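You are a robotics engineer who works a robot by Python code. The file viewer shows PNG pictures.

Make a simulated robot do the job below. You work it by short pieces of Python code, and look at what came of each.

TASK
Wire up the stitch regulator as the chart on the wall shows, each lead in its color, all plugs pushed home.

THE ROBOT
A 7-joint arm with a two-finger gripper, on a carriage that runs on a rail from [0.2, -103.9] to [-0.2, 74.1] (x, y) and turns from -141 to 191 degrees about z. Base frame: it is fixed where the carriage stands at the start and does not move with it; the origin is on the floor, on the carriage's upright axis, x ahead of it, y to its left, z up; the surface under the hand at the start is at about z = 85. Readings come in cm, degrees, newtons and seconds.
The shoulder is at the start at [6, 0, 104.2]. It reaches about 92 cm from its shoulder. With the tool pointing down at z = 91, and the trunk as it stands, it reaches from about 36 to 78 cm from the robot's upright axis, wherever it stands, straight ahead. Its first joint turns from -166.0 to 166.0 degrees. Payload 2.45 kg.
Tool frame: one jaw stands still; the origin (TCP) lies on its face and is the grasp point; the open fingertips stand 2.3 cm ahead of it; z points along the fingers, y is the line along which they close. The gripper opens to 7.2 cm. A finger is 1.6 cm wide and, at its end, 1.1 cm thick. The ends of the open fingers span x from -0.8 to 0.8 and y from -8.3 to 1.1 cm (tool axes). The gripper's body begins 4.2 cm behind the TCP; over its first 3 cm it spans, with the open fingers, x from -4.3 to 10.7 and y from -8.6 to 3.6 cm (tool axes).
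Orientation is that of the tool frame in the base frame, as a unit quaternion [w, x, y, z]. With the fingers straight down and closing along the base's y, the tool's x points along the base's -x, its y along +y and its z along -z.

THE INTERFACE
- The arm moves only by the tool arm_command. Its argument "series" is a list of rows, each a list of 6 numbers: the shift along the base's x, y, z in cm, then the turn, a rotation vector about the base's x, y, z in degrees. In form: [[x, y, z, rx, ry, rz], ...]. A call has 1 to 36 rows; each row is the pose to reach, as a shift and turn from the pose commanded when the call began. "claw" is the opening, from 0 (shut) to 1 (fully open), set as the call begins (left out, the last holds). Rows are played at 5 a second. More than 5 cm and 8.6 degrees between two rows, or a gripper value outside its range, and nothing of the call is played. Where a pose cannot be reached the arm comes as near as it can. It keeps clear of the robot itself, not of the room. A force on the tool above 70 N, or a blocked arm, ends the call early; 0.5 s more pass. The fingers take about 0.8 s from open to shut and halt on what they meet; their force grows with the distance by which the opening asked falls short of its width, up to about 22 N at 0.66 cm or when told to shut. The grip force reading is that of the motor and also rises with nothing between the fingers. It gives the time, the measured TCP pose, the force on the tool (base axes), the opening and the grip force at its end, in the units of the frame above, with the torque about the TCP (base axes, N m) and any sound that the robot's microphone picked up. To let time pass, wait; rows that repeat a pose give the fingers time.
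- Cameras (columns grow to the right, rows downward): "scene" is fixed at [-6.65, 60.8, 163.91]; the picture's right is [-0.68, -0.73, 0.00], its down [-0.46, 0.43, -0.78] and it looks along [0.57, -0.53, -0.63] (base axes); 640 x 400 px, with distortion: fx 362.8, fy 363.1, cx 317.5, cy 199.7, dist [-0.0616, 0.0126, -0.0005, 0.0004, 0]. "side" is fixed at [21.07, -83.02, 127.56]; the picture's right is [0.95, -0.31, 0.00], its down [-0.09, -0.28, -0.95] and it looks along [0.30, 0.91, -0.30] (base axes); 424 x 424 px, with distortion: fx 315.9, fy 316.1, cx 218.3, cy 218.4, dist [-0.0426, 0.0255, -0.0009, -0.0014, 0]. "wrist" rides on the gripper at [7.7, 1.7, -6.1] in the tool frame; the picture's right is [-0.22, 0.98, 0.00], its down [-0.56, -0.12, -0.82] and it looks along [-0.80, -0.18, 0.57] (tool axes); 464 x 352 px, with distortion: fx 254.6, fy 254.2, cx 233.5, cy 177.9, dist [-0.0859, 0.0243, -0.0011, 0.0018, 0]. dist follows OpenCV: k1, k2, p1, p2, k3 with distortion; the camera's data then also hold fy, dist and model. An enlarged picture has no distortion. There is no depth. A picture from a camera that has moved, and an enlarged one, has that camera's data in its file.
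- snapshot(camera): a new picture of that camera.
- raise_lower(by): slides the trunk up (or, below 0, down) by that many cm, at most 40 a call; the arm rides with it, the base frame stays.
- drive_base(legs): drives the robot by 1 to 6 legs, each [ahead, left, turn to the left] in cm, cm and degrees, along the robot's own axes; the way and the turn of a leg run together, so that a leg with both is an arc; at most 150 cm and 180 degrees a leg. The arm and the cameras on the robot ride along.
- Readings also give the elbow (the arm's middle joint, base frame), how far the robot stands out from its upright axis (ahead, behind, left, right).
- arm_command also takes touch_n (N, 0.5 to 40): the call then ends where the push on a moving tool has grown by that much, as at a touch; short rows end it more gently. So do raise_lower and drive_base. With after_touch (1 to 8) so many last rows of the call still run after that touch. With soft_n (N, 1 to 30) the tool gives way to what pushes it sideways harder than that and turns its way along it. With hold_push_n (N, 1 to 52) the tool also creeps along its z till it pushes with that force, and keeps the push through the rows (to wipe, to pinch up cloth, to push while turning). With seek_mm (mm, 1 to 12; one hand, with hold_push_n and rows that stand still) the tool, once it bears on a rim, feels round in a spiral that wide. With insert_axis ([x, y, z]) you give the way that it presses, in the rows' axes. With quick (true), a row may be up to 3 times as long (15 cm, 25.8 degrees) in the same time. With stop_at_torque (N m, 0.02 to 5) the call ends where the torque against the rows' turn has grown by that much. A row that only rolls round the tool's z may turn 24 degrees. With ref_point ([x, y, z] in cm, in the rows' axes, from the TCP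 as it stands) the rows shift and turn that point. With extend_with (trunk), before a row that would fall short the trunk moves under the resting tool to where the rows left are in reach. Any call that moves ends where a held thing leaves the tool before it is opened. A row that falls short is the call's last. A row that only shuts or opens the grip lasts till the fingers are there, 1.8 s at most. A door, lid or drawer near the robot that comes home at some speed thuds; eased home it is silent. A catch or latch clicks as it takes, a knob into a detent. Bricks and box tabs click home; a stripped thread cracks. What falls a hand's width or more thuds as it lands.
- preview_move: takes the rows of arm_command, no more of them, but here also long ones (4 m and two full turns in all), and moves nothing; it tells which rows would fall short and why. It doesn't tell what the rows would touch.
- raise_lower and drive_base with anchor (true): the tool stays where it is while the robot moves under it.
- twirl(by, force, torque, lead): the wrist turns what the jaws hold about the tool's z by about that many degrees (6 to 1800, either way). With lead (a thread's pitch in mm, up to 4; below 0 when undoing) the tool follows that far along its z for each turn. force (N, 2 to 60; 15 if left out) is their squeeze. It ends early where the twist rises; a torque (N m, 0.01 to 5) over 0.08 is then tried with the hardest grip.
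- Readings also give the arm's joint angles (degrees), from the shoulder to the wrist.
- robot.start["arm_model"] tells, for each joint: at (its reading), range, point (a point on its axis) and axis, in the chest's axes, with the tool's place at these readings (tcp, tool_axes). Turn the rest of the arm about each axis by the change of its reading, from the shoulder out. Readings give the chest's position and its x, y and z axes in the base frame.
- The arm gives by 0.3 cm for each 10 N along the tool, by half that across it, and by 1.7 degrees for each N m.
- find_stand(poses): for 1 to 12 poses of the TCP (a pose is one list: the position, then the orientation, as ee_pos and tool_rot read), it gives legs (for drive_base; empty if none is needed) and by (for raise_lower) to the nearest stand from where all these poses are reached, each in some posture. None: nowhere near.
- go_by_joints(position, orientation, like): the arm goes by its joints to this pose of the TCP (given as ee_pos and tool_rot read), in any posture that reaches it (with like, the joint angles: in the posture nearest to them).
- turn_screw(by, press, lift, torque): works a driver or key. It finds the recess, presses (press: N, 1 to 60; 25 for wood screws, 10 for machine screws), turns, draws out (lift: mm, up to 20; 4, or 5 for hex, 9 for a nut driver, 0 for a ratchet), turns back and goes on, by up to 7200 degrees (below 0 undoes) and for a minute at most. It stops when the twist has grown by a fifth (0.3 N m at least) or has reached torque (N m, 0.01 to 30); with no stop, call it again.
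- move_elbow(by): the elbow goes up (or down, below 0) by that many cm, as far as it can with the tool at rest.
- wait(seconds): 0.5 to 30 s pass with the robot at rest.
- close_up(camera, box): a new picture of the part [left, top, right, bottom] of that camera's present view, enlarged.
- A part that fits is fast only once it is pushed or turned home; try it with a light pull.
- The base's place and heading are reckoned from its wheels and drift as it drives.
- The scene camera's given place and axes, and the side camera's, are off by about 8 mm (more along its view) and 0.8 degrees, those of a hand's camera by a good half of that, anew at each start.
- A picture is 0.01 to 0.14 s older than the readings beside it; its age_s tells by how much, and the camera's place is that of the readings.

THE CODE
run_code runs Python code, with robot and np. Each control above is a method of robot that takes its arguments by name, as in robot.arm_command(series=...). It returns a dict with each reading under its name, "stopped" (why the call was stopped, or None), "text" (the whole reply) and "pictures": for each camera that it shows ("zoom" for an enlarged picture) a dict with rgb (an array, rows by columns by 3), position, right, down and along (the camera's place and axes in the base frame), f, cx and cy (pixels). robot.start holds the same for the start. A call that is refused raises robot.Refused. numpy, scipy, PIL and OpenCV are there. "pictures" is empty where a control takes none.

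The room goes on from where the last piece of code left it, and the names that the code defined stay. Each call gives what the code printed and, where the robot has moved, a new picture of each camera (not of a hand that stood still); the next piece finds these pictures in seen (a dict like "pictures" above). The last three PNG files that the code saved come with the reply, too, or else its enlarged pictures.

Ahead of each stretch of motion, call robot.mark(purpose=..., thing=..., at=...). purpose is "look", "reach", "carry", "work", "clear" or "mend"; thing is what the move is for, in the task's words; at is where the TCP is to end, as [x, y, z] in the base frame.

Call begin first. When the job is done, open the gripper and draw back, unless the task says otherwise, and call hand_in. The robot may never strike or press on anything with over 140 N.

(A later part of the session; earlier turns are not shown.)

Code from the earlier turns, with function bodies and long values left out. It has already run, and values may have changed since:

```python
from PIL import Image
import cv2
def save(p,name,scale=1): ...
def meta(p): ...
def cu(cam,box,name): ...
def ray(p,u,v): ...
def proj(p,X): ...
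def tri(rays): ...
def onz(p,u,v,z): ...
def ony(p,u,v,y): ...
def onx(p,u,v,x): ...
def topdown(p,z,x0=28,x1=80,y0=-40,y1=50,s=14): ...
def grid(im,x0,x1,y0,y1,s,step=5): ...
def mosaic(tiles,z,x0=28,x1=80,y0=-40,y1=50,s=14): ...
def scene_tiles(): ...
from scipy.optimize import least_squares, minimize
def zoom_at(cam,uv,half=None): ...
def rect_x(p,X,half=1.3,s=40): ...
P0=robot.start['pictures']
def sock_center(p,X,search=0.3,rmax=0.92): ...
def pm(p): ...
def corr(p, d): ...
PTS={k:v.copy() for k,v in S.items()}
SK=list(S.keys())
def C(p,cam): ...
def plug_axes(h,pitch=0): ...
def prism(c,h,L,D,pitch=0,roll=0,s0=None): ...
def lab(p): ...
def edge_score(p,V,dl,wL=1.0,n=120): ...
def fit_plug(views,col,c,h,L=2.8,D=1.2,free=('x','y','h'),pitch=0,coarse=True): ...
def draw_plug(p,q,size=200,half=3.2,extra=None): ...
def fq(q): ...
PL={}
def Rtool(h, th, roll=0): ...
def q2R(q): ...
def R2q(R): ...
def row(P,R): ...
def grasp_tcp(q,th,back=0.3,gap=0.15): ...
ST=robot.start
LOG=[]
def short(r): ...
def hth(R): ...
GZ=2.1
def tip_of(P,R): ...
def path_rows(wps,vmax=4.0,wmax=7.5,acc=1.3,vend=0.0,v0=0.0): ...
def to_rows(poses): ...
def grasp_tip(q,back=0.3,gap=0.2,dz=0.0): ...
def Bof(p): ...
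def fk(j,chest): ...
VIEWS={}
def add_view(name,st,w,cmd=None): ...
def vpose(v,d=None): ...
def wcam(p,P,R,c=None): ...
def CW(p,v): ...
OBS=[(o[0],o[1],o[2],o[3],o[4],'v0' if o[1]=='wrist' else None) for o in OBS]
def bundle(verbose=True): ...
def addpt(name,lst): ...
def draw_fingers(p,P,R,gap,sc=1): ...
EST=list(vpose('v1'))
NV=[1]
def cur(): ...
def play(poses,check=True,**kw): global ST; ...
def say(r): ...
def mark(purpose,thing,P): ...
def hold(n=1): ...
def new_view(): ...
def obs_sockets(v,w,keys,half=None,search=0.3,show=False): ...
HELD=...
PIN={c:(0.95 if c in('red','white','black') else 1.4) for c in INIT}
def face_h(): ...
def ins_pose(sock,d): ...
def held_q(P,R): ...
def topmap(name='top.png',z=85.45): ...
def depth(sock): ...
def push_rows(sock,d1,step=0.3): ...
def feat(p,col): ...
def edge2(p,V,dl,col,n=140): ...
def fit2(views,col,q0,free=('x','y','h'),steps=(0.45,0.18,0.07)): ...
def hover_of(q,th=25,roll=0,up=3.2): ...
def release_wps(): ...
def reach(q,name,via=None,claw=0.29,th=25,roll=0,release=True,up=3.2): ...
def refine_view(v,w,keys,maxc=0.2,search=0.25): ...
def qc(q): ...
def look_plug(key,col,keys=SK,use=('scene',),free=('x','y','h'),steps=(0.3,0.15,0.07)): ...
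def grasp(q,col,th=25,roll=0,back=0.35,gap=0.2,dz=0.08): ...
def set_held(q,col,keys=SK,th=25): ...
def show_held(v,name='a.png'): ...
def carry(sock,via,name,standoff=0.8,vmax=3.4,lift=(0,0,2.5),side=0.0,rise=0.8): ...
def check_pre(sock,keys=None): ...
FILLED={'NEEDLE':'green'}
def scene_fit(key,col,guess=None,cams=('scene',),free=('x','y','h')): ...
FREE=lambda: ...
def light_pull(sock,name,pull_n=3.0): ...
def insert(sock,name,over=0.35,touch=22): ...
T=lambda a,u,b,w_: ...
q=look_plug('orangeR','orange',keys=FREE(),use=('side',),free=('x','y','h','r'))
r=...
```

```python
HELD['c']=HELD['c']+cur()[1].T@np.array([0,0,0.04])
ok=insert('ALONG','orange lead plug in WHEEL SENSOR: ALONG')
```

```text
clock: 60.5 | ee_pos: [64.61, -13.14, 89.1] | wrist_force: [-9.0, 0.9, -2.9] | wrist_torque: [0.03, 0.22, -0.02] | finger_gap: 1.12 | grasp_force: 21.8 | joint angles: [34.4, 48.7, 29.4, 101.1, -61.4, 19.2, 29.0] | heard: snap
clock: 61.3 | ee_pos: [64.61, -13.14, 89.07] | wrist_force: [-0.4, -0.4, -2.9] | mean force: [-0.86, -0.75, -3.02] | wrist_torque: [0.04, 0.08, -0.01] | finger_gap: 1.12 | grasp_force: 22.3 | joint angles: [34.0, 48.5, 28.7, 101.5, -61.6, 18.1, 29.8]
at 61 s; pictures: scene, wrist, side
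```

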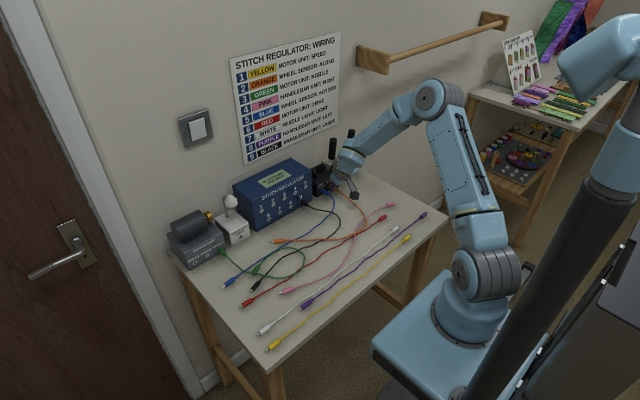

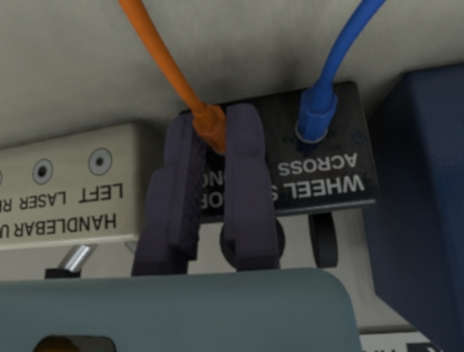

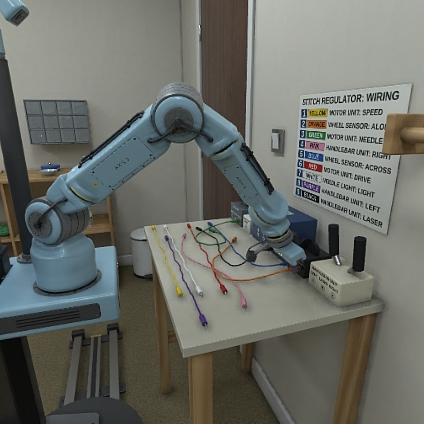

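```python
def light_pull(sock,name,pull_n=3.0,k=25):
    P,R=cur(); n=plug_axes(face_h())[0]; F=ST.get('mean force',ST['wrist_force']); d=(-F[0]+pull_n)/k
    mark('work','light pull on '+name,P-n*d)
    r=play([(P-n*x,R) for x in (d*0.7,d,d,d)],check=False); say(r); FILLED[sock]=HELD['col']
def insert(sock,name,over=0.35,touch=22):
    poses=push_rows(sock,-over)
    mark('work','push '+name+' home',ins_pose(sock,0)[0])
    r=play(poses+poses[-1:]*2,touch_n=touch); say(r)
    if 'snap' not in r['text']: print('NO SNAP; depth',depth(sock)); return False
    light_pull(sock,name); return True
light_pull('ALONG','orange lead plug in WHEEL SENSOR: ALONG',pull_n=2.5)
save(zoom_at('side',proj(C(P0['side'],'side'),PTS['ALONG'])),'a.png',1.5); topmap()
```

```text
clock: 62.2 | ee_pos: [64.61, -13.13, 89.07] | wrist_force: [3.2, -3.2, -3.0] | mean force: [3.4, -2.91, -3.27] | wrist_torque: [-0.04, 0.03, -0.07] | finger_gap: 1.16 | grasp_force: 22.6 | joint angles: [33.6, 48.2, 28.1, 101.7, -61.8, 17.5, 30.6]
at 62 s; pictures: scene, wrist, side, a.png, top.png
```

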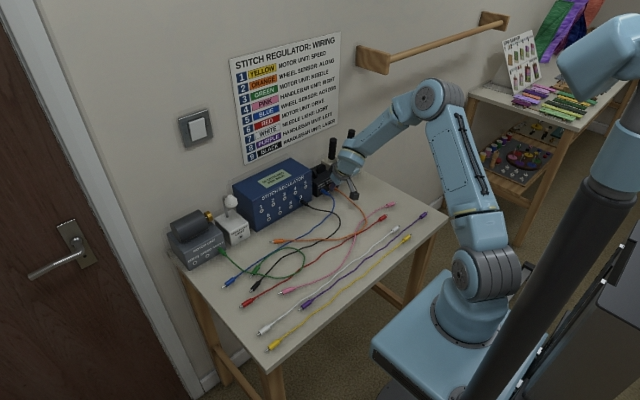

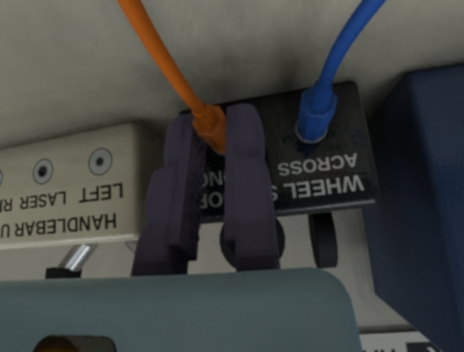

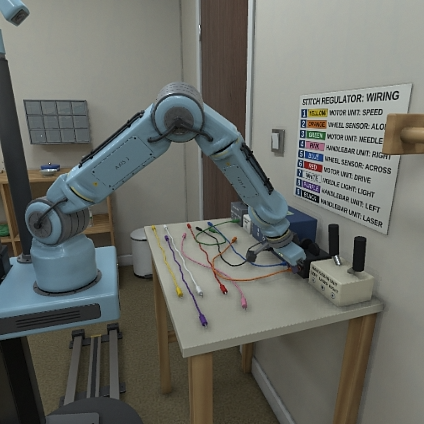

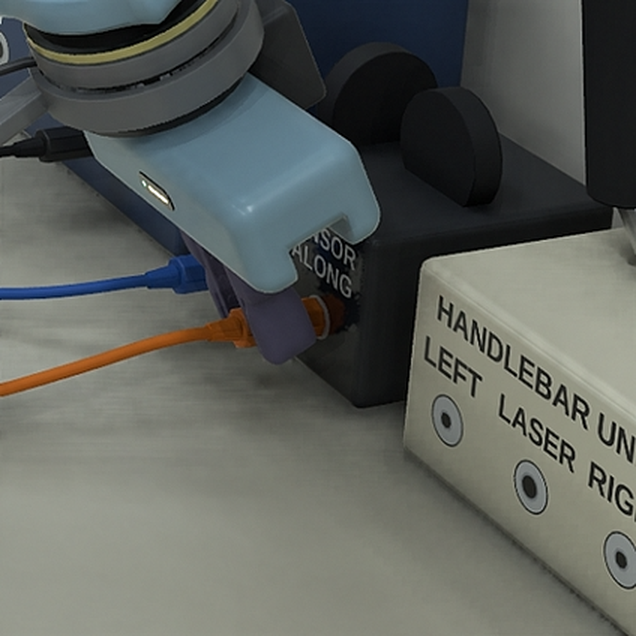

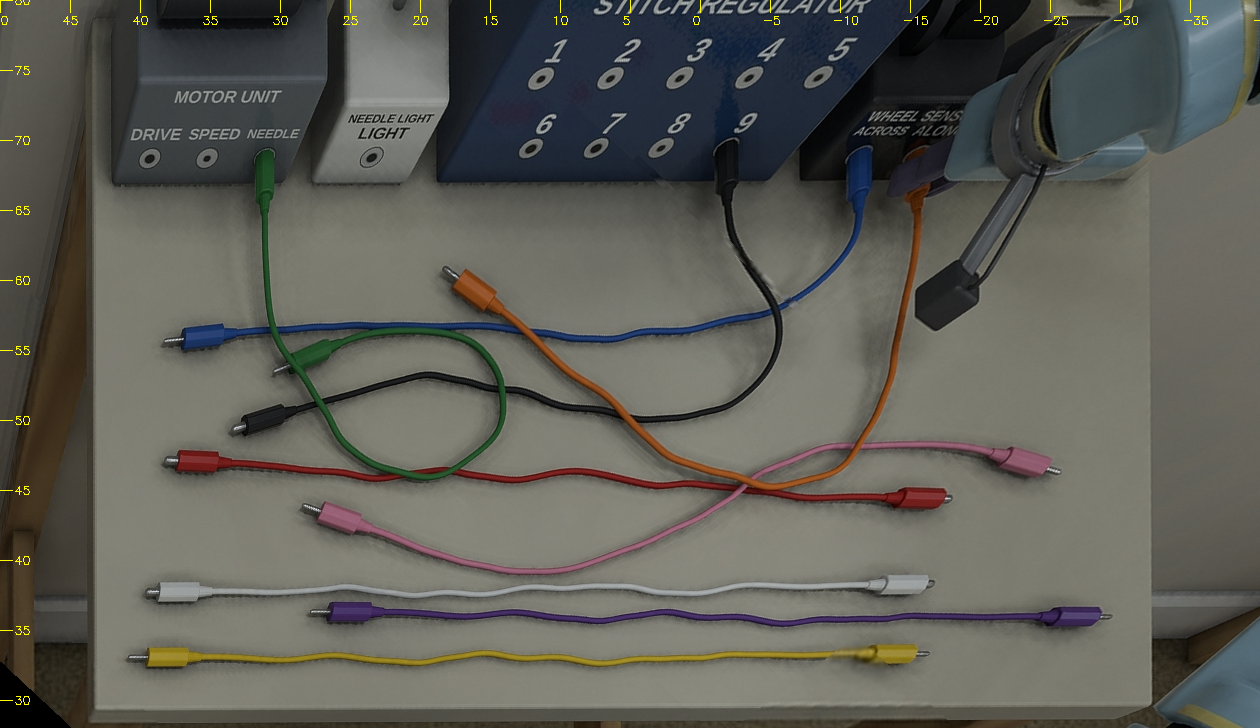

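```python
q=scene_fit('blackL','black',(49.8,31.2,107))
r=reach(PL['blackL'],'black lead plug',via=[((58,-6,96),(15,25,0)),((52,16,96),(80,25,0))])
q=look_plug('blackL','black',keys=FREE(),use=(),free=('x','y','h','r'))
```

```text
blackL L=2.72 D=1.19 p=0.00 r=0.00 z=85.74 x=49.80 y=31.38 h=107.17 score=0.48
22 rows
clock: 67.6 | ee_pos: [49.7, 28.82, 90.72] | wrist_force: [-0.2, -0.4, -0.5] | wrist_torque: [-0.01, 0.03, 0.0] | finger_gap: 2.02 | grasp_force: 0.0 | joint angles: [15.9, 64.5, 67.4, 104.9, -64.1, 49.8, -52.4]
old L=2.72 D=1.19 p=0.00 r=0.00 z=85.74 x=49.80 y=31.38 h=107.17 score=0.48
new L=2.72 D=1.19 p=0.00 r=30.97 z=85.74 x=49.79 y=30.93 h=106.69 score=0.65
at 68 s; pictures: scene, wrist, side, b.png, a.png
```

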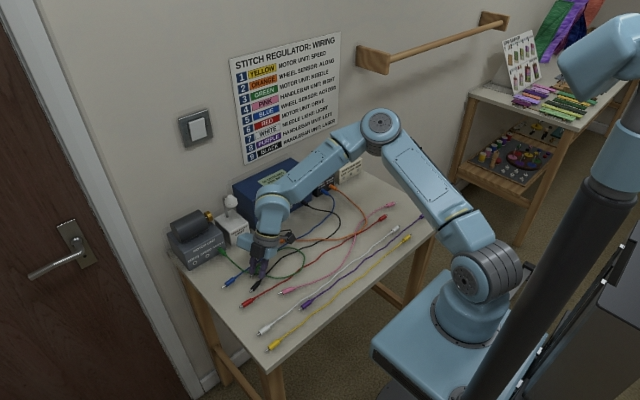

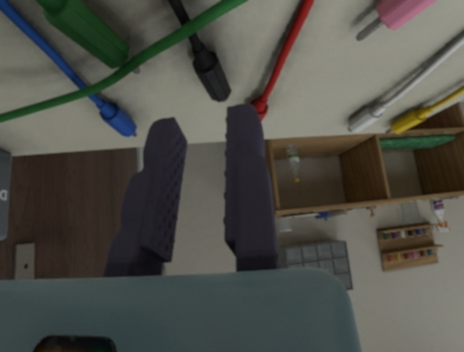

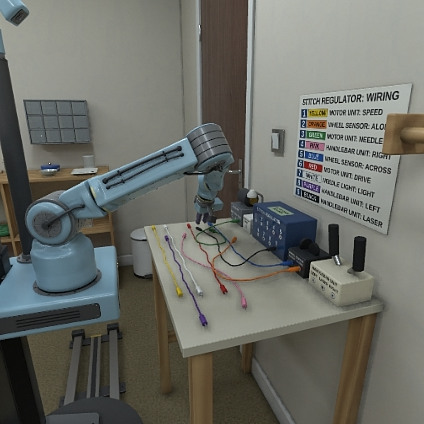

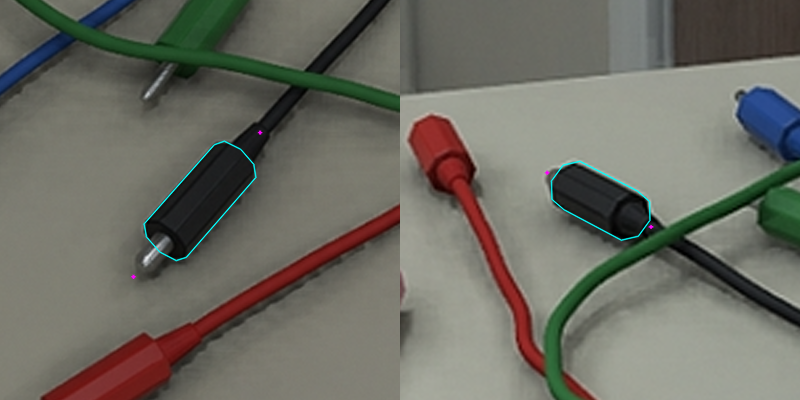

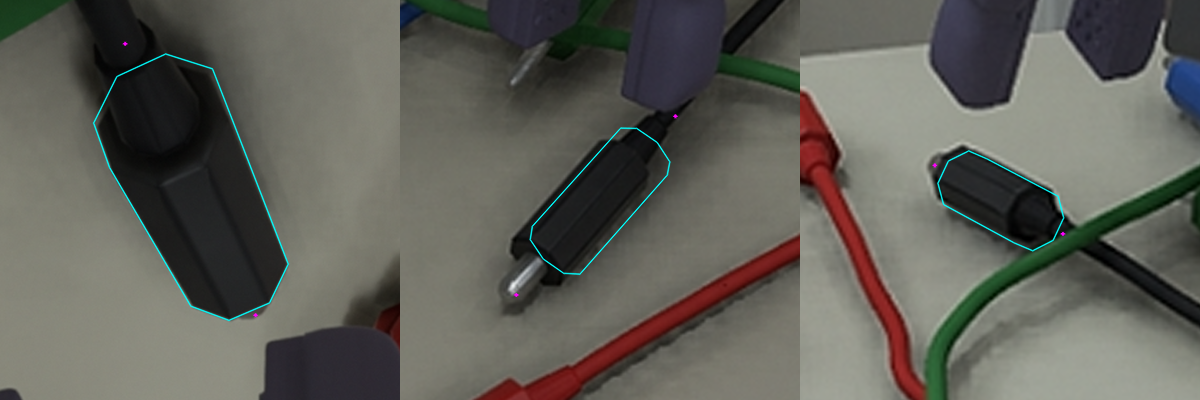

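```python
def refine_view(v,w,keys,maxc=0.2,search=0.25,extra=()):
    good=[]
    for k in keys:
        cw=CW(w,v); uv=proj(cw,PTS[k]); d=np.linalg.norm(PTS[k]-cw['position'])
        if (PTS[k]-cw['position'])@cw['along']<2 or not(12<uv[0]<452 and 12<uv[1]<262): continue
        p=zoom_at('wrist',uv,max(39,450/d)); u,c_=sock_center(CW(p,v),PTS[k],search=search)
        if c_<maxc: good.append((k,'wrist',pm(p),u,max(0.6,0.025*p['f']/d),v))
    al=[(PTS[o[0]],o[2],o[3],o[4]) for o in good]+list(extra)
    if al:
        def res(d):
            P,R=vpose(v,d); return np.r_[np.concatenate([(proj(wcam(o[1],P,R),o[0])-o[2])/o[3] for o in al]),d/[.07,.07,.07,.1,.1,.1]]
        s=least_squares(res,np.zeros(6),loss='soft_l1',f_scale=2); VIEWS[v]['d']=s.x; OBS.extend(good)
        print('view',v,[o[0] for o in good],s.x,'res',np.round(np.abs(s.fun[:-6]).max(),1))
    EST[0],EST[1]=vpose(v)
def look_plug(key,col,keys=None,free=('x','y','h','r')):
    """plug place from the fixed cameras (PL), hand pose from the wrist picture"""
    v,w=new_view(); q0=PL[key]
    raw=zoom_at('wrist',proj(CW(w,v),qc(q0)),62); zw_=CW(raw,v)
    qw=fit2([zw_],col,q0,free=free,steps=(0.3,0.15,0.07)); d=np.linalg.norm(qc(q0)-zw_['position'])
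    print('fixed',fq(q0)); print('wrist',fq(qw))
    refine_view(v,w,FREE() if keys is None else keys,extra=[(qc(q0),pm(raw),proj(zw_,qc(qw)),0.05*raw['f']/d)])
    q=dict(q0); q['r']=qw['r']; q['h']=(q0['h']+qw['h'])/2
    zs_=[C(zoom_at(cm,proj(C(P0[cm],cm),qc(q0))),cm) for cm in ('scene','side')]
    Image.fromarray(np.hstack([draw_plug(p,q,400,s) for p,s in zip([CW(raw,v)]+zs_,(2.2,4,4))])).save('a.png'); return q
def say(r):
    skip=('trunk','robot x','stands out','chest','joints allow','tool_rot')
    print(' | '.join(l for l in r['text'].split('\n') if not l.startswith(skip)))
q=look_plug('blackL','black'); print(EST[0],ST['ee_pos'],ST['elbow'],ST['chest position'])
for l in LOG: print(l['elbow'],end=' ')
Pv,Rv=cur(); zc=zoom_at('scene',proj(C(P0['scene'],'scene'),Pv)); Image.fromarray(draw_fingers(C(zc,'scene'),Pv,Rv,2.1,2)).save('c.png')
```

```text
fixed L=2.72 D=1.19 p=0.00 r=0.00 z=85.74 x=49.80 y=31.38 h=107.17 score=0.48
wrist L=2.72 D=1.19 p=0.00 r=30.85 z=85.74 x=49.76 y=31.00 h=106.76 score=0.67
view v14 [] [ 0.04  0.07  0.13  0.02 -0.01 -0.  ] res 1.2
[49.71 28.93 90.84] [49.7, 28.82, 90.72] [42.71, -7.11, 120.52] [0.06, -0.01, 104.12]
[37.94, -3.67, 129.0] [40.22, -4.48, 125.3] [40.22, -4.48, 125.3] [33.75, 18.96, 127.22] [35.34, 17.99, 125.7] [35.64, 18.22, 125.69] [37.27, 1.15, 129.73] [39.15, -0.05, 128.12] [39.15, -0.05, 128.12] [35.35, -1.85, 132.21] [36.62, -2.88, 131.47] [36.13, -2.71, 131.7] [36.92, 4.06, 130.92] [38.53, 3.44, 128.54] [38.53, 3.44, 128.54] [34.52, -10.99, 130.98] [35.53, -12.25, 129.7] [35.19, -12.09, 129.93] [33.16, -3.82, 134.22] [36.08, -3.96, 131.49] [36.03, -3.85, 131.45] [31.21, -10.4, 134.23] [33.98, -14.9, 129.9] [34.06, -16.93, 128.52] [33.75, -16.68, 128.7] [34.04, -16.48, 128.54] [42.71, -7.11, 120.52]
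at 68 s; pictures: a.png, c.png
```

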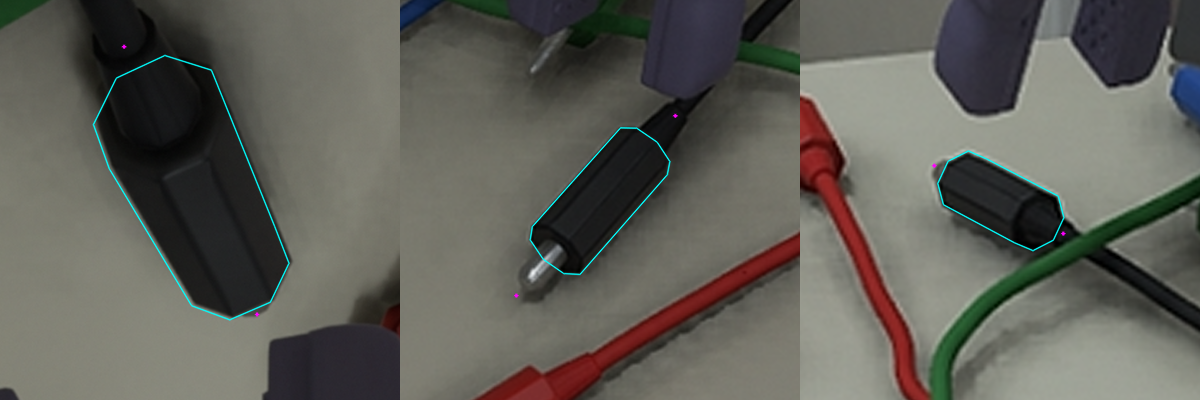

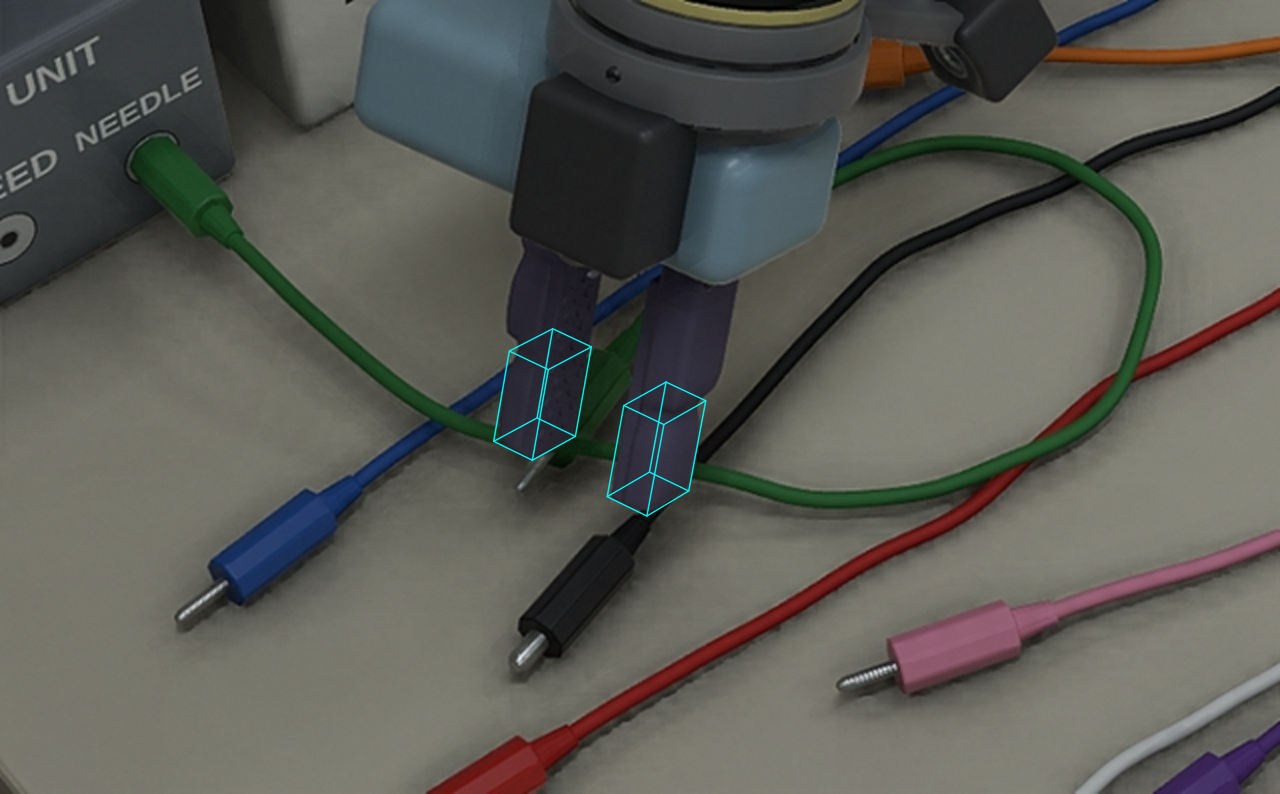

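```python
def fit_held(v,name='a.png',apply=True):
    """refine the plug's place in the hand from the wrist picture (across its axis only)"""
    P,R=vpose(v); qq=held_q(P,R); qq['r']=HELD.get('r',0); col=HELD['col']
    za=CW(zoom_at('wrist',(210,130),50),v); a,l,u=plug_axes(qq['h'],qq['p'])
    def f(x):
        c=qc(qq)+l*x[0]+u*x[1]; V=prism(c,qq['h']+x[3],2.72,1.19,qq['p']+x[2],qq['r']+x[4])
        return -edge2(za,V,7,col)+0.002*((x[0]/.06)**2+(x[1]/.12)**2+(x[2]/1.5)**2+(x[3]/0.7)**2+(x[4]/15)**2)
    s=minimize(f,np.zeros(5),method='Nelder-Mead',options=dict(xatol=0.005,fatol=1e-5,initial_simplex=np.vstack([np.zeros(5),np.diag([.05,.08,2,1,10])])))
    print('in-hand shift (left, up, pitch, yaw, roll)',s.x,round(f(np.zeros(5)),3),round(s.fun,3))
    if apply:
        HELD['c']=HELD['c']+R.T@(l*s.x[0]*0.5+u*s.x[1]); HELD['r']=qq['r']+s.x[4]
        if abs(s.x[2])>1.5: HELD['a']=R.T@plug_axes(qq['h'],qq['p']+s.x[2])[0]
def set_held(q,col,keys=None,th=25):
    v,w=new_view(); refine_view(v,w,FREE() if keys is None else keys); P,R=cur()
    c=R.T@(qc(q)-P); c[1]=-0.55
    a=R.T@plug_axes(hth(R)[0])[0]
    HELD.update(c=c,a=a,pin=PIN[col],col=col,r=q.get('r',0)); fit_held(v); print('held',HELD['c'],HELD['a'])
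    show_held(v)
r=grasp(q,'black',dz=0.02)
if not r['stopped'] and 0.95<r['finger_gap']<1.3: set_held(q,'black')
```

```text
clock: 69.7 | ee_pos: [49.63, 29.8, 87.41] | wrist_force: [0.8, -0.5, -0.3] | wrist_torque: [0.01, -0.01, -0.01] | finger_gap: 2.02 | grasp_force: 0.2 | joint angles: [13.8, 67.0, 64.7, 105.0, -67.0, 45.9, -49.0] | elbow: [44.03, -5.61, 118.42]
clock: 70.5 | ee_pos: [49.62, 29.8, 87.42] | wrist_force: [0.4, 0.0, 0.2] | mean force: [-0.05, -0.13, 0.15] | wrist_torque: [0.01, 0.01, -0.02] | finger_gap: 1.15 | grasp_force: 21.6 | joint angles: [13.8, 67.0, 64.7, 105.0, -67.0, 45.9, -49.0] | elbow: [43.89, -5.71, 118.77]
in-hand shift (left, up, pitch, yaw, roll) [ 0.04 -0.02  0.5   0.58 -9.19] -0.06 -0.119
held [-0.46 -0.53  2.19] [-0.91  0.    0.42]
plug x=49.63 y=31.32 z=85.72 h=107.29 L=2.72 D=1.18 p=-0.00 r=21.66
at 71 s; pictures: scene, wrist, side, a.png
```

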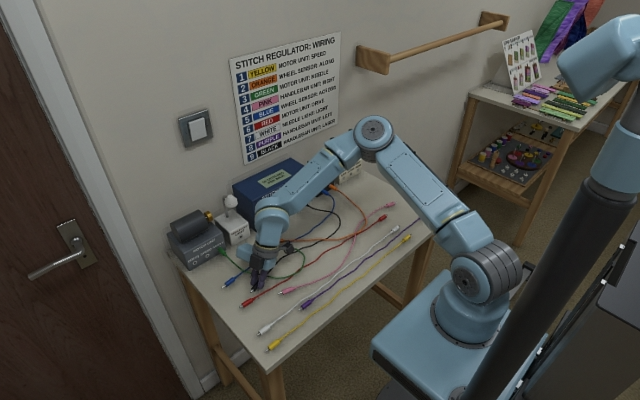

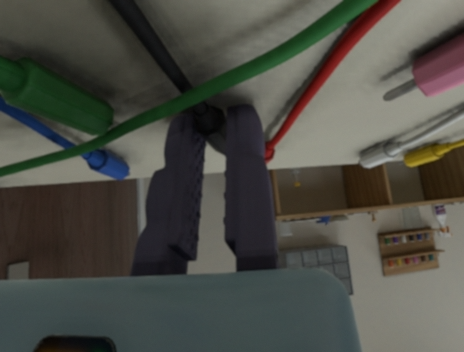

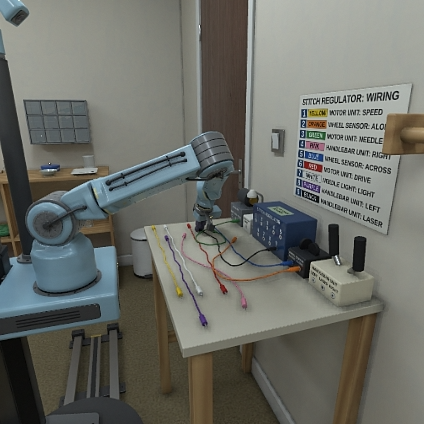

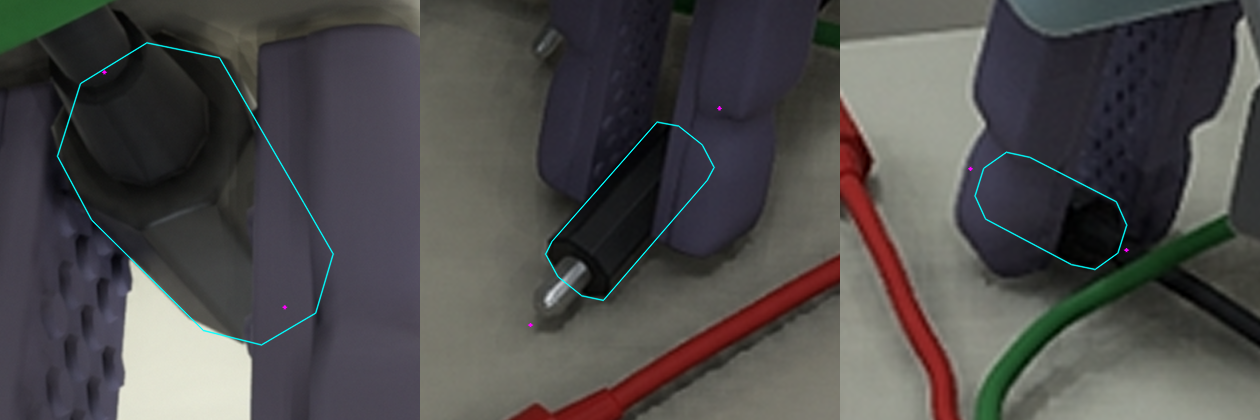

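```python
t0=tip_of(*cur()); o0=hth(cur()[1])
poses=path_rows([(t0+[-1.0,0.8,2.0],o0),((42,31,90.5),(118,25,0)),((37.5,22,92),(100,25,0)),((38,10,94),(65,25,0))],vmax=3.0)
mark('carry','black lead plug to HANDLEBAR UNIT: LASER',poses[-1][0]); r=play(poses); say(r); topmap()
```

```text
clock: 74.0 | ee_pos: [37.72, 9.13, 95.88] | wrist_force: [0.5, 0.3, -0.3] | wrist_torque: [0.03, 0.01, -0.03] | finger_gap: 1.15 | grasp_force: 21.5 | joint angles: [48.2, 30.7, 65.1, 146.2, -62.7, 10.3, 1.1] | elbow: [23.28, -14.18, 138.34]
at 74 s; pictures: scene, wrist, side, top.png
```

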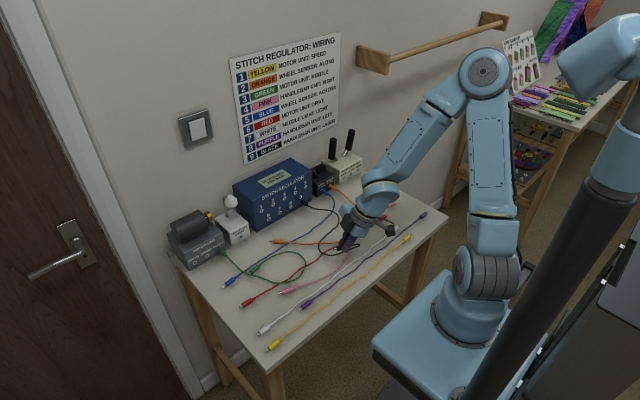

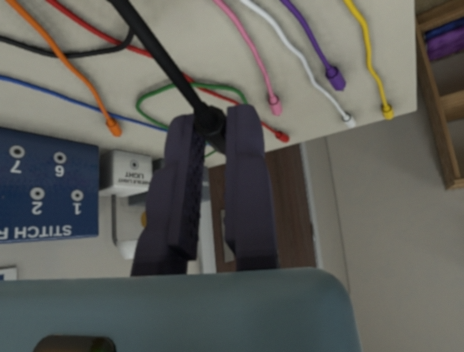

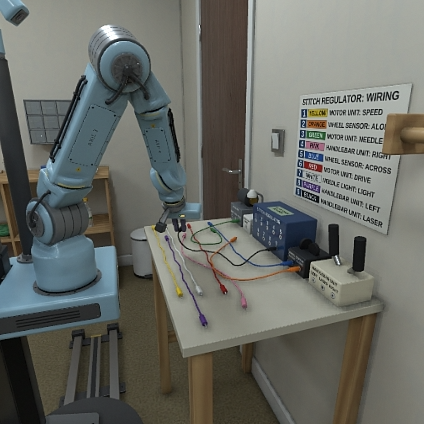

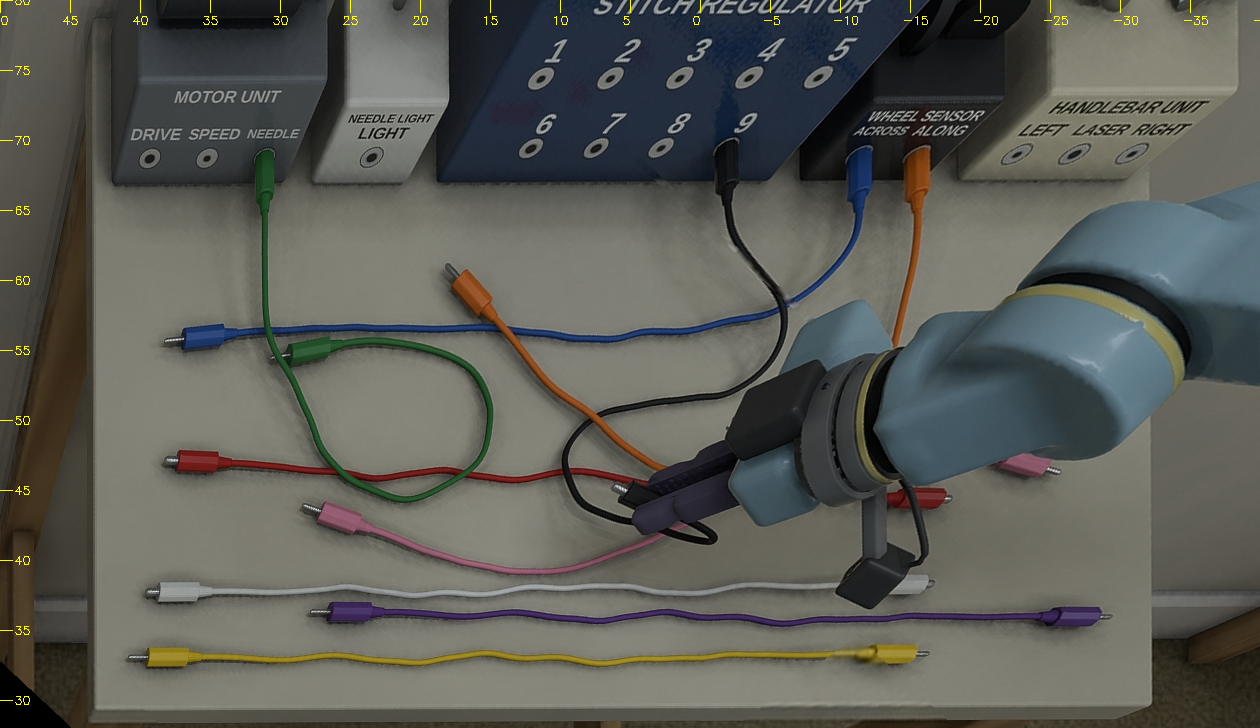

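```python
def check_pre(sock,keys=None,fit=True):
    keys=[k for k in SK if k!=sock and k not in FILLED] if keys is None else keys
    v,w=new_view(); refine_view(v,w,keys)
    if fit: fit_held(v)
    za,zs_=show_held(v); print('socket',PTS[sock]); return v,za,zs_
r=carry('LASER',[((45,-6,96),25),((54,-21,93),0)],'black lead plug to HANDLEBAR UNIT: LASER',lift=(1.2,-2,0.8),side=0.0,rise=0.7)
v,za,zs_=check_pre('LASER'); topmap()
```

```text
19 rows
clock: 78.2 | ee_pos: [62.75, -24.3, 88.96] | wrist_force: [0.3, -0.4, 0.4] | wrist_torque: [0.01, -0.04, -0.05] | finger_gap: 1.15 | grasp_force: 21.3 | joint angles: [51.0, 53.6, 38.5, 96.4, -59.4, 24.6, 9.7] | elbow: [29.28, -25.32, 126.16]
view v16 ['LEFT'] [ 0.03 -0.07  0.09  0.01 -0.01 -0.01] res 0.4
in-hand shift (left, up, pitch, yaw, roll) [-0.03 -0.09 -0.47  0.12 10.55] -0.126 -0.23
plug x=64.11 y=-24.83 z=87.23 h=-0.01 L=2.72 D=1.18 p=0.33 r=32.22
socket [ 67.24 -24.68  87.26]
at 78 s; pictures: scene, wrist, side, a.png, top.png
```

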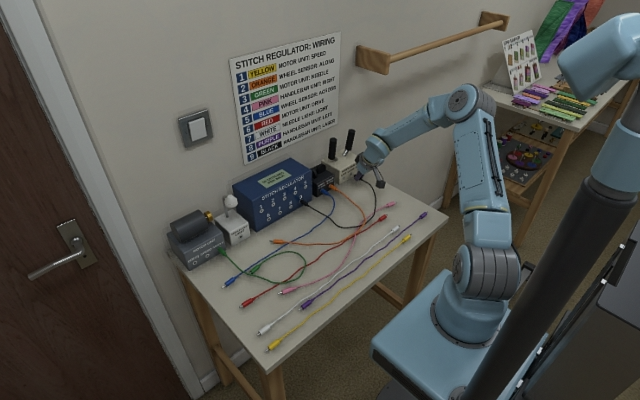

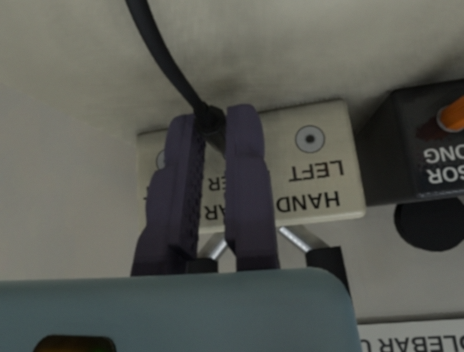

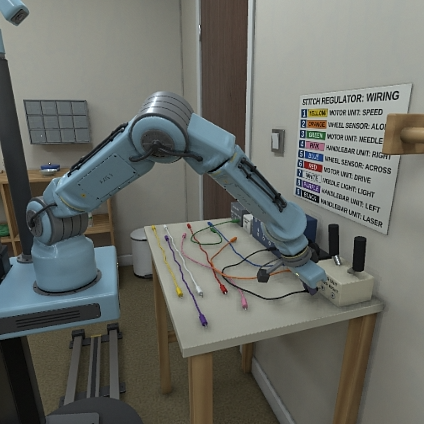

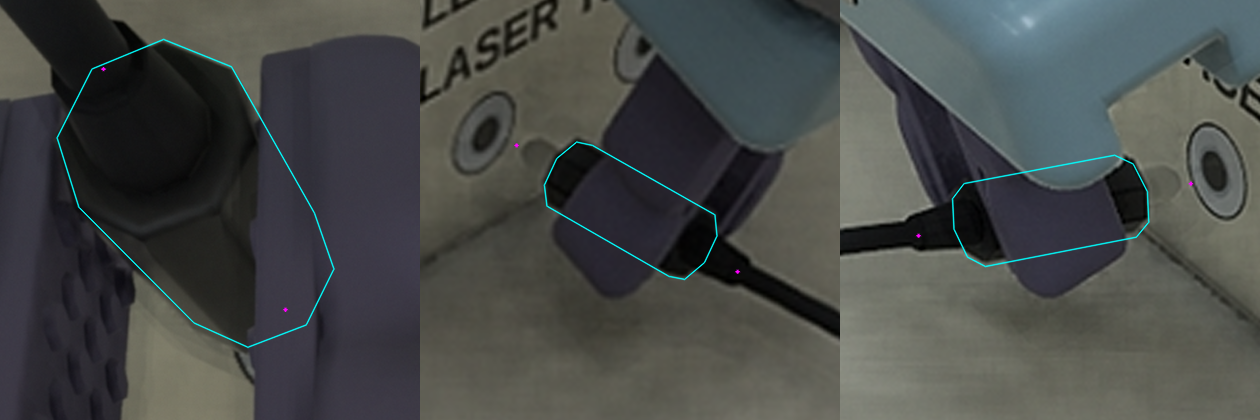

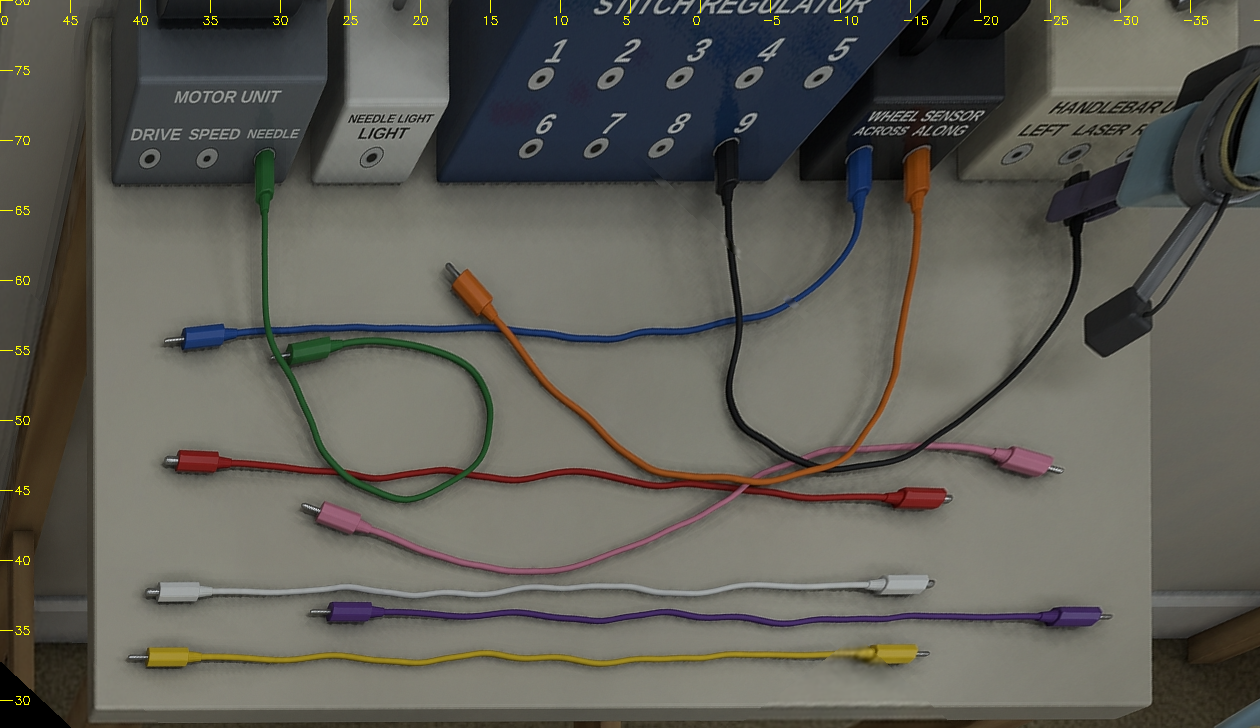

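```python
HELD['c']=HELD['c']+cur()[1].T@np.array([0,0,0.05])
ok=insert('LASER','black lead plug in HANDLEBAR UNIT: LASER')
```

```text
clock: 80.3 | ee_pos: [64.52, -24.28, 89.14] | wrist_force: [-10.6, 2.6, 1.0] | mean force: [-10.45, 1.49, 0.74] | wrist_torque: [0.01, 0.16, -0.03] | finger_gap: 1.15 | grasp_force: 22.0 | joint angles: [49.9, 55.9, 40.3, 91.9, -60.3, 29.6, 7.1] | elbow: [30.58, -25.22, 124.76] | heard: snap
clock: 81.2 | ee_pos: [64.5, -24.28, 89.11] | wrist_force: [3.1, -1.8, 0.2] | mean force: [3.69, -0.81, -0.83] | wrist_torque: [0.0, -0.04, -0.01] | finger_gap: 1.15 | grasp_force: 22.1 | joint angles: [50.0, 55.6, 40.0, 92.6, -60.5, 28.2, 8.0] | elbow: [30.42, -25.36, 124.76]
at 81 s; pictures: scene, wrist, side
```

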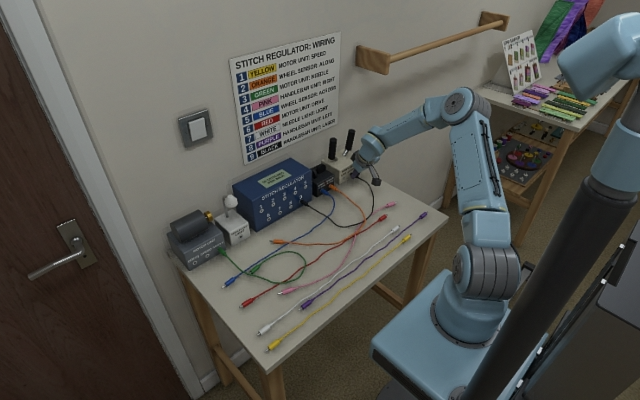

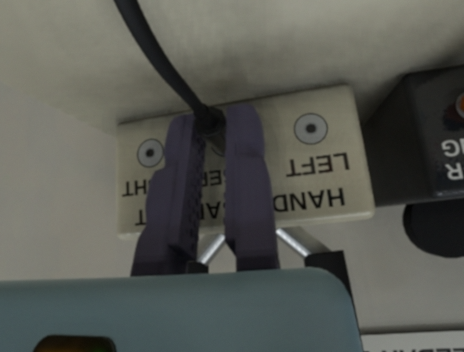

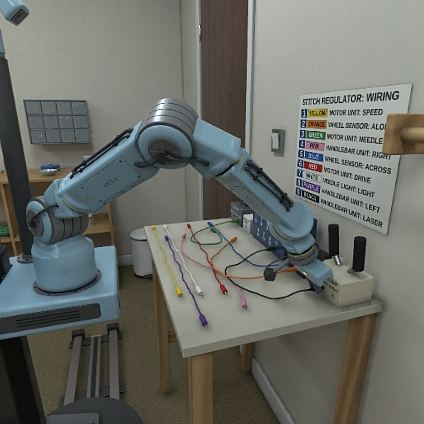

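```python
q=scene_fit('purpleL','purple')
r=reach(PL['purpleL'],'purple lead plug',via=[((55,-14,96),(15,25,0)),((44,10,97),(70,25,0))],claw=0.25,up=2.6)
q=look_plug('purpleL','purple')
v='v%d'%NV[0]; zz=CW(zoom_at('wrist',(190,70),90),v); im=zz['rgb'].copy()
for dx in (0.6,1.0,1.5,1.85,2.05,2.25):
    uv=proj(zz,[[q['x']+dx,q['y']+t,85.33] for t in (-2,1)]); cv2.line(im,tuple(np.int32(uv[0])),tuple(np.int32(uv[1])),(255,0,0),1)
Image.fromarray(im).resize((928,708)).save('c.png')
```

```text
purpleL L=2.72 D=1.19 p=0.00 r=0.00 z=85.74 x=36.17 y=25.21 h=89.74 score=0.49
22 rows
clock: 86.2 | ee_pos: [35.38, 22.83, 89.9] | wrist_force: [0.2, 0.6, -1.2] | wrist_torque: [0.0, 0.01, 0.03] | finger_gap: 1.73 | grasp_force: 0.0 | joint angles: [-0.1, 34.1, 33.5, 139.9, -69.9, -4.8, 9.9] | elbow: [31.25, 2.3, 136.15]
fixed L=2.72 D=1.19 p=0.00 r=0.00 z=85.74 x=36.17 y=25.21 h=89.74 score=0.49
wrist L=2.72 D=1.19 p=0.00 r=20.96 z=85.74 x=36.17 y=25.05 h=89.37 score=0.78
view v17 ['DRIVE'] [-0.02  0.12 -0.01 -0.04  0.11  0.11] res 0.9
at 86 s; pictures: scene, wrist, side, b.png, a.png, c.png
```

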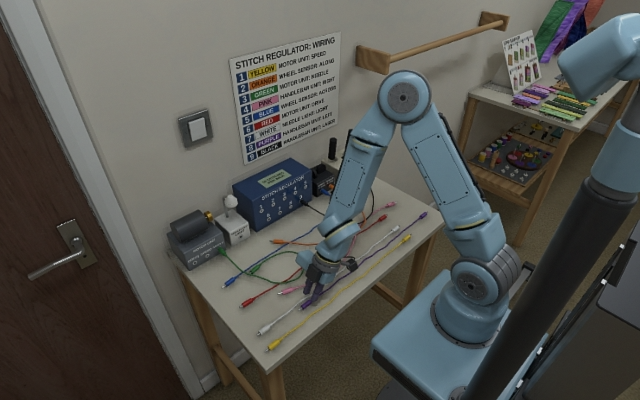

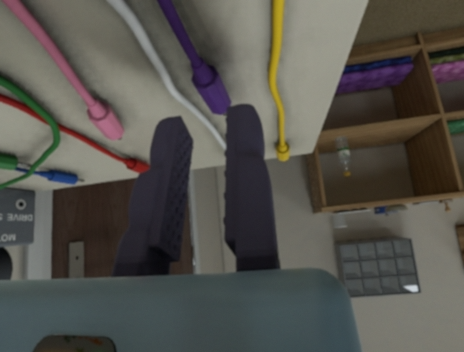

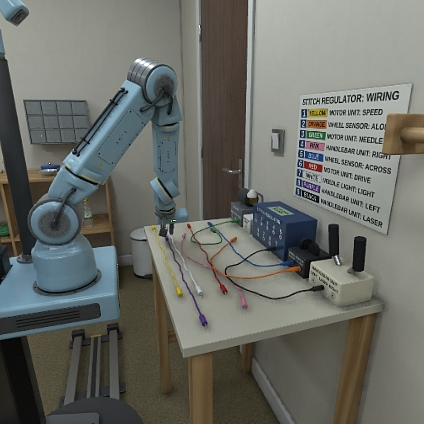

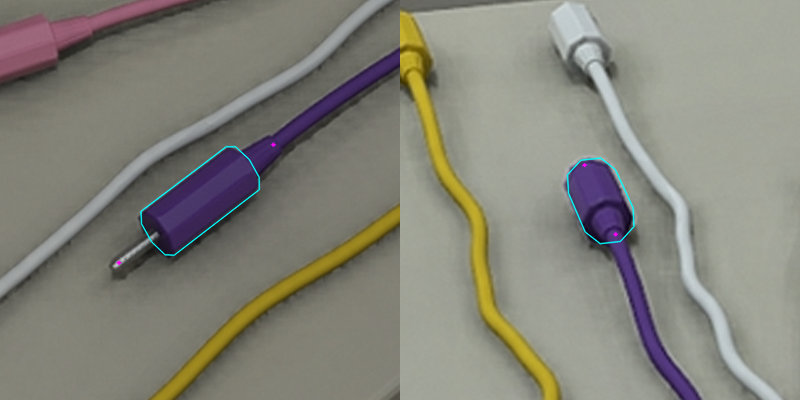

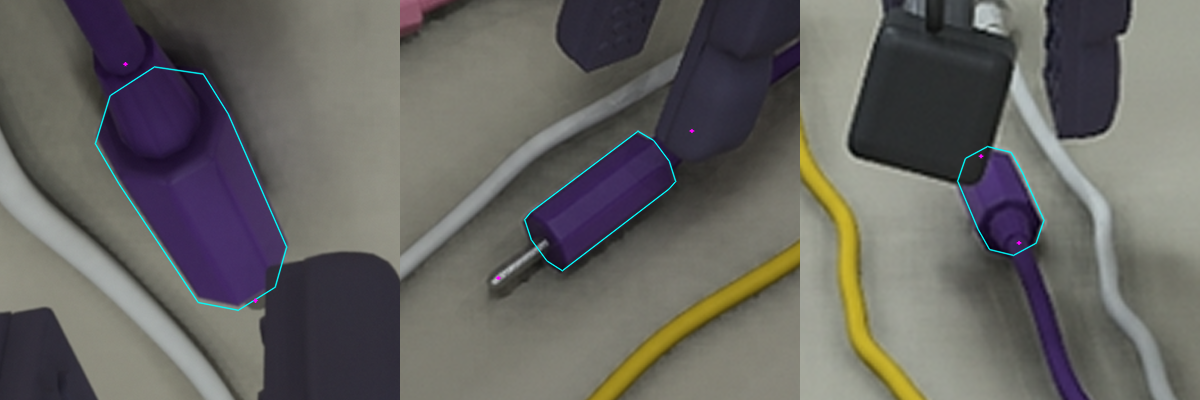

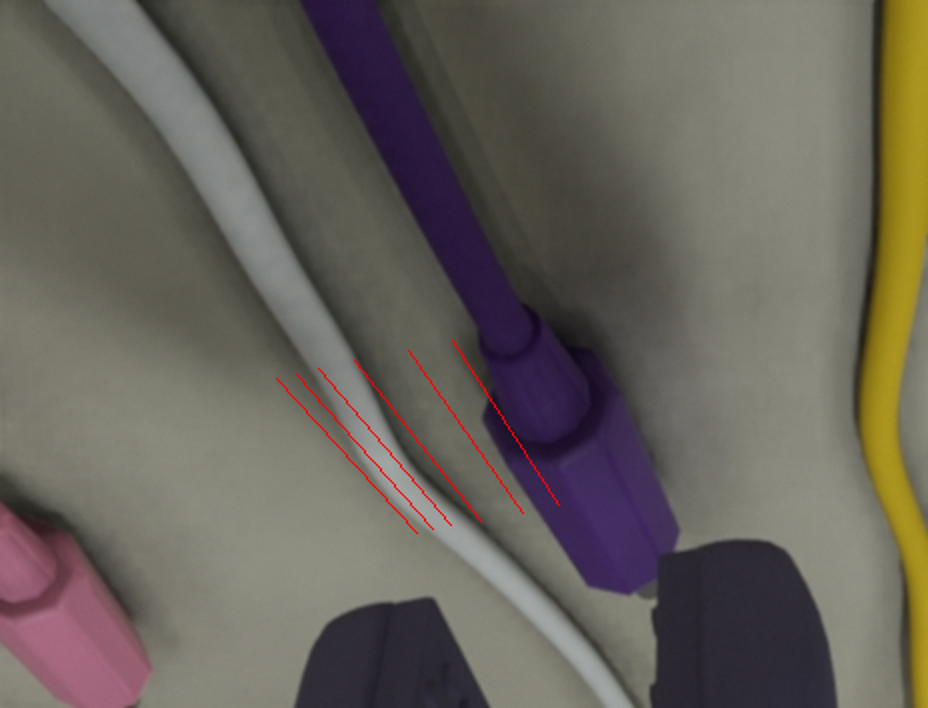

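```python
def grasp_slant(q,col,g1,g2,th=25,back=0.35,dz=0.02):
    o=(q['h'],th,0); Rg=Rtool(*o); A=grasp_tip(q,back,g1,dz+0.42); B=grasp_tip(q,back,g2,dz); M=grasp_tip(q,back,g2-0.05,dz+0.3)
    poses=path_rows([(A-Rg[:,2]*1.2,o),(A,o)],vmax=1.0,acc=0.5,vend=0.25)+[(p-Rg[:,2]*GZ,Rg) for p in ((A+M)/2,M,B)]
    mark('reach',col+' lead plug',poses[-1][0])
    r=play(poses,touch_n=3); say(r)
    if r['stopped']: return r
    r=play(hold(2),claw=0,check=False); say(r); return r
r=grasp_slant(q,'purple',0.42,0.8)
if not r['stopped'] and 0.95<r['finger_gap']<1.3: set_held(q,'purple',keys=[])
```

```text
clock: 88.3 | ee_pos: [34.76, 23.82, 87.54] | wrist_force: [-0.7, 0.4, 0.2] | wrist_torque: [-0.03, 0.03, -0.01] | finger_gap: 1.73 | grasp_force: 0.2 | joint angles: [-15.0, 34.8, 17.1, 140.2, -58.2, -15.6, 5.5] | elbow: [31.07, 8.01, 135.28]
clock: 89.1 | ee_pos: [34.89, 23.81, 87.62] | wrist_force: [1.2, 0.7, 0.1] | mean force: [-0.1, 0.16, 0.17] | wrist_torque: [-0.01, -0.01, 0.01] | finger_gap: 1.15 | grasp_force: 22.2 | joint angles: [-15.0, 34.7, 17.2, 140.2, -58.2, -15.5, 5.5] | elbow: [30.98, 8.03, 135.47]
in-hand shift (left, up, pitch, yaw, roll) [-0.04 -0.08  0.24  0.08 -7.82] -0.229 -0.39
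held [-0.44 -0.57  2.43] [-0.91  0.    0.42]
plug x=35.38 y=25.22 z=85.66 h=89.32 L=2.72 D=1.18 p=-0.00 r=13.14
at 89 s; pictures: scene, wrist, side, a.png
```

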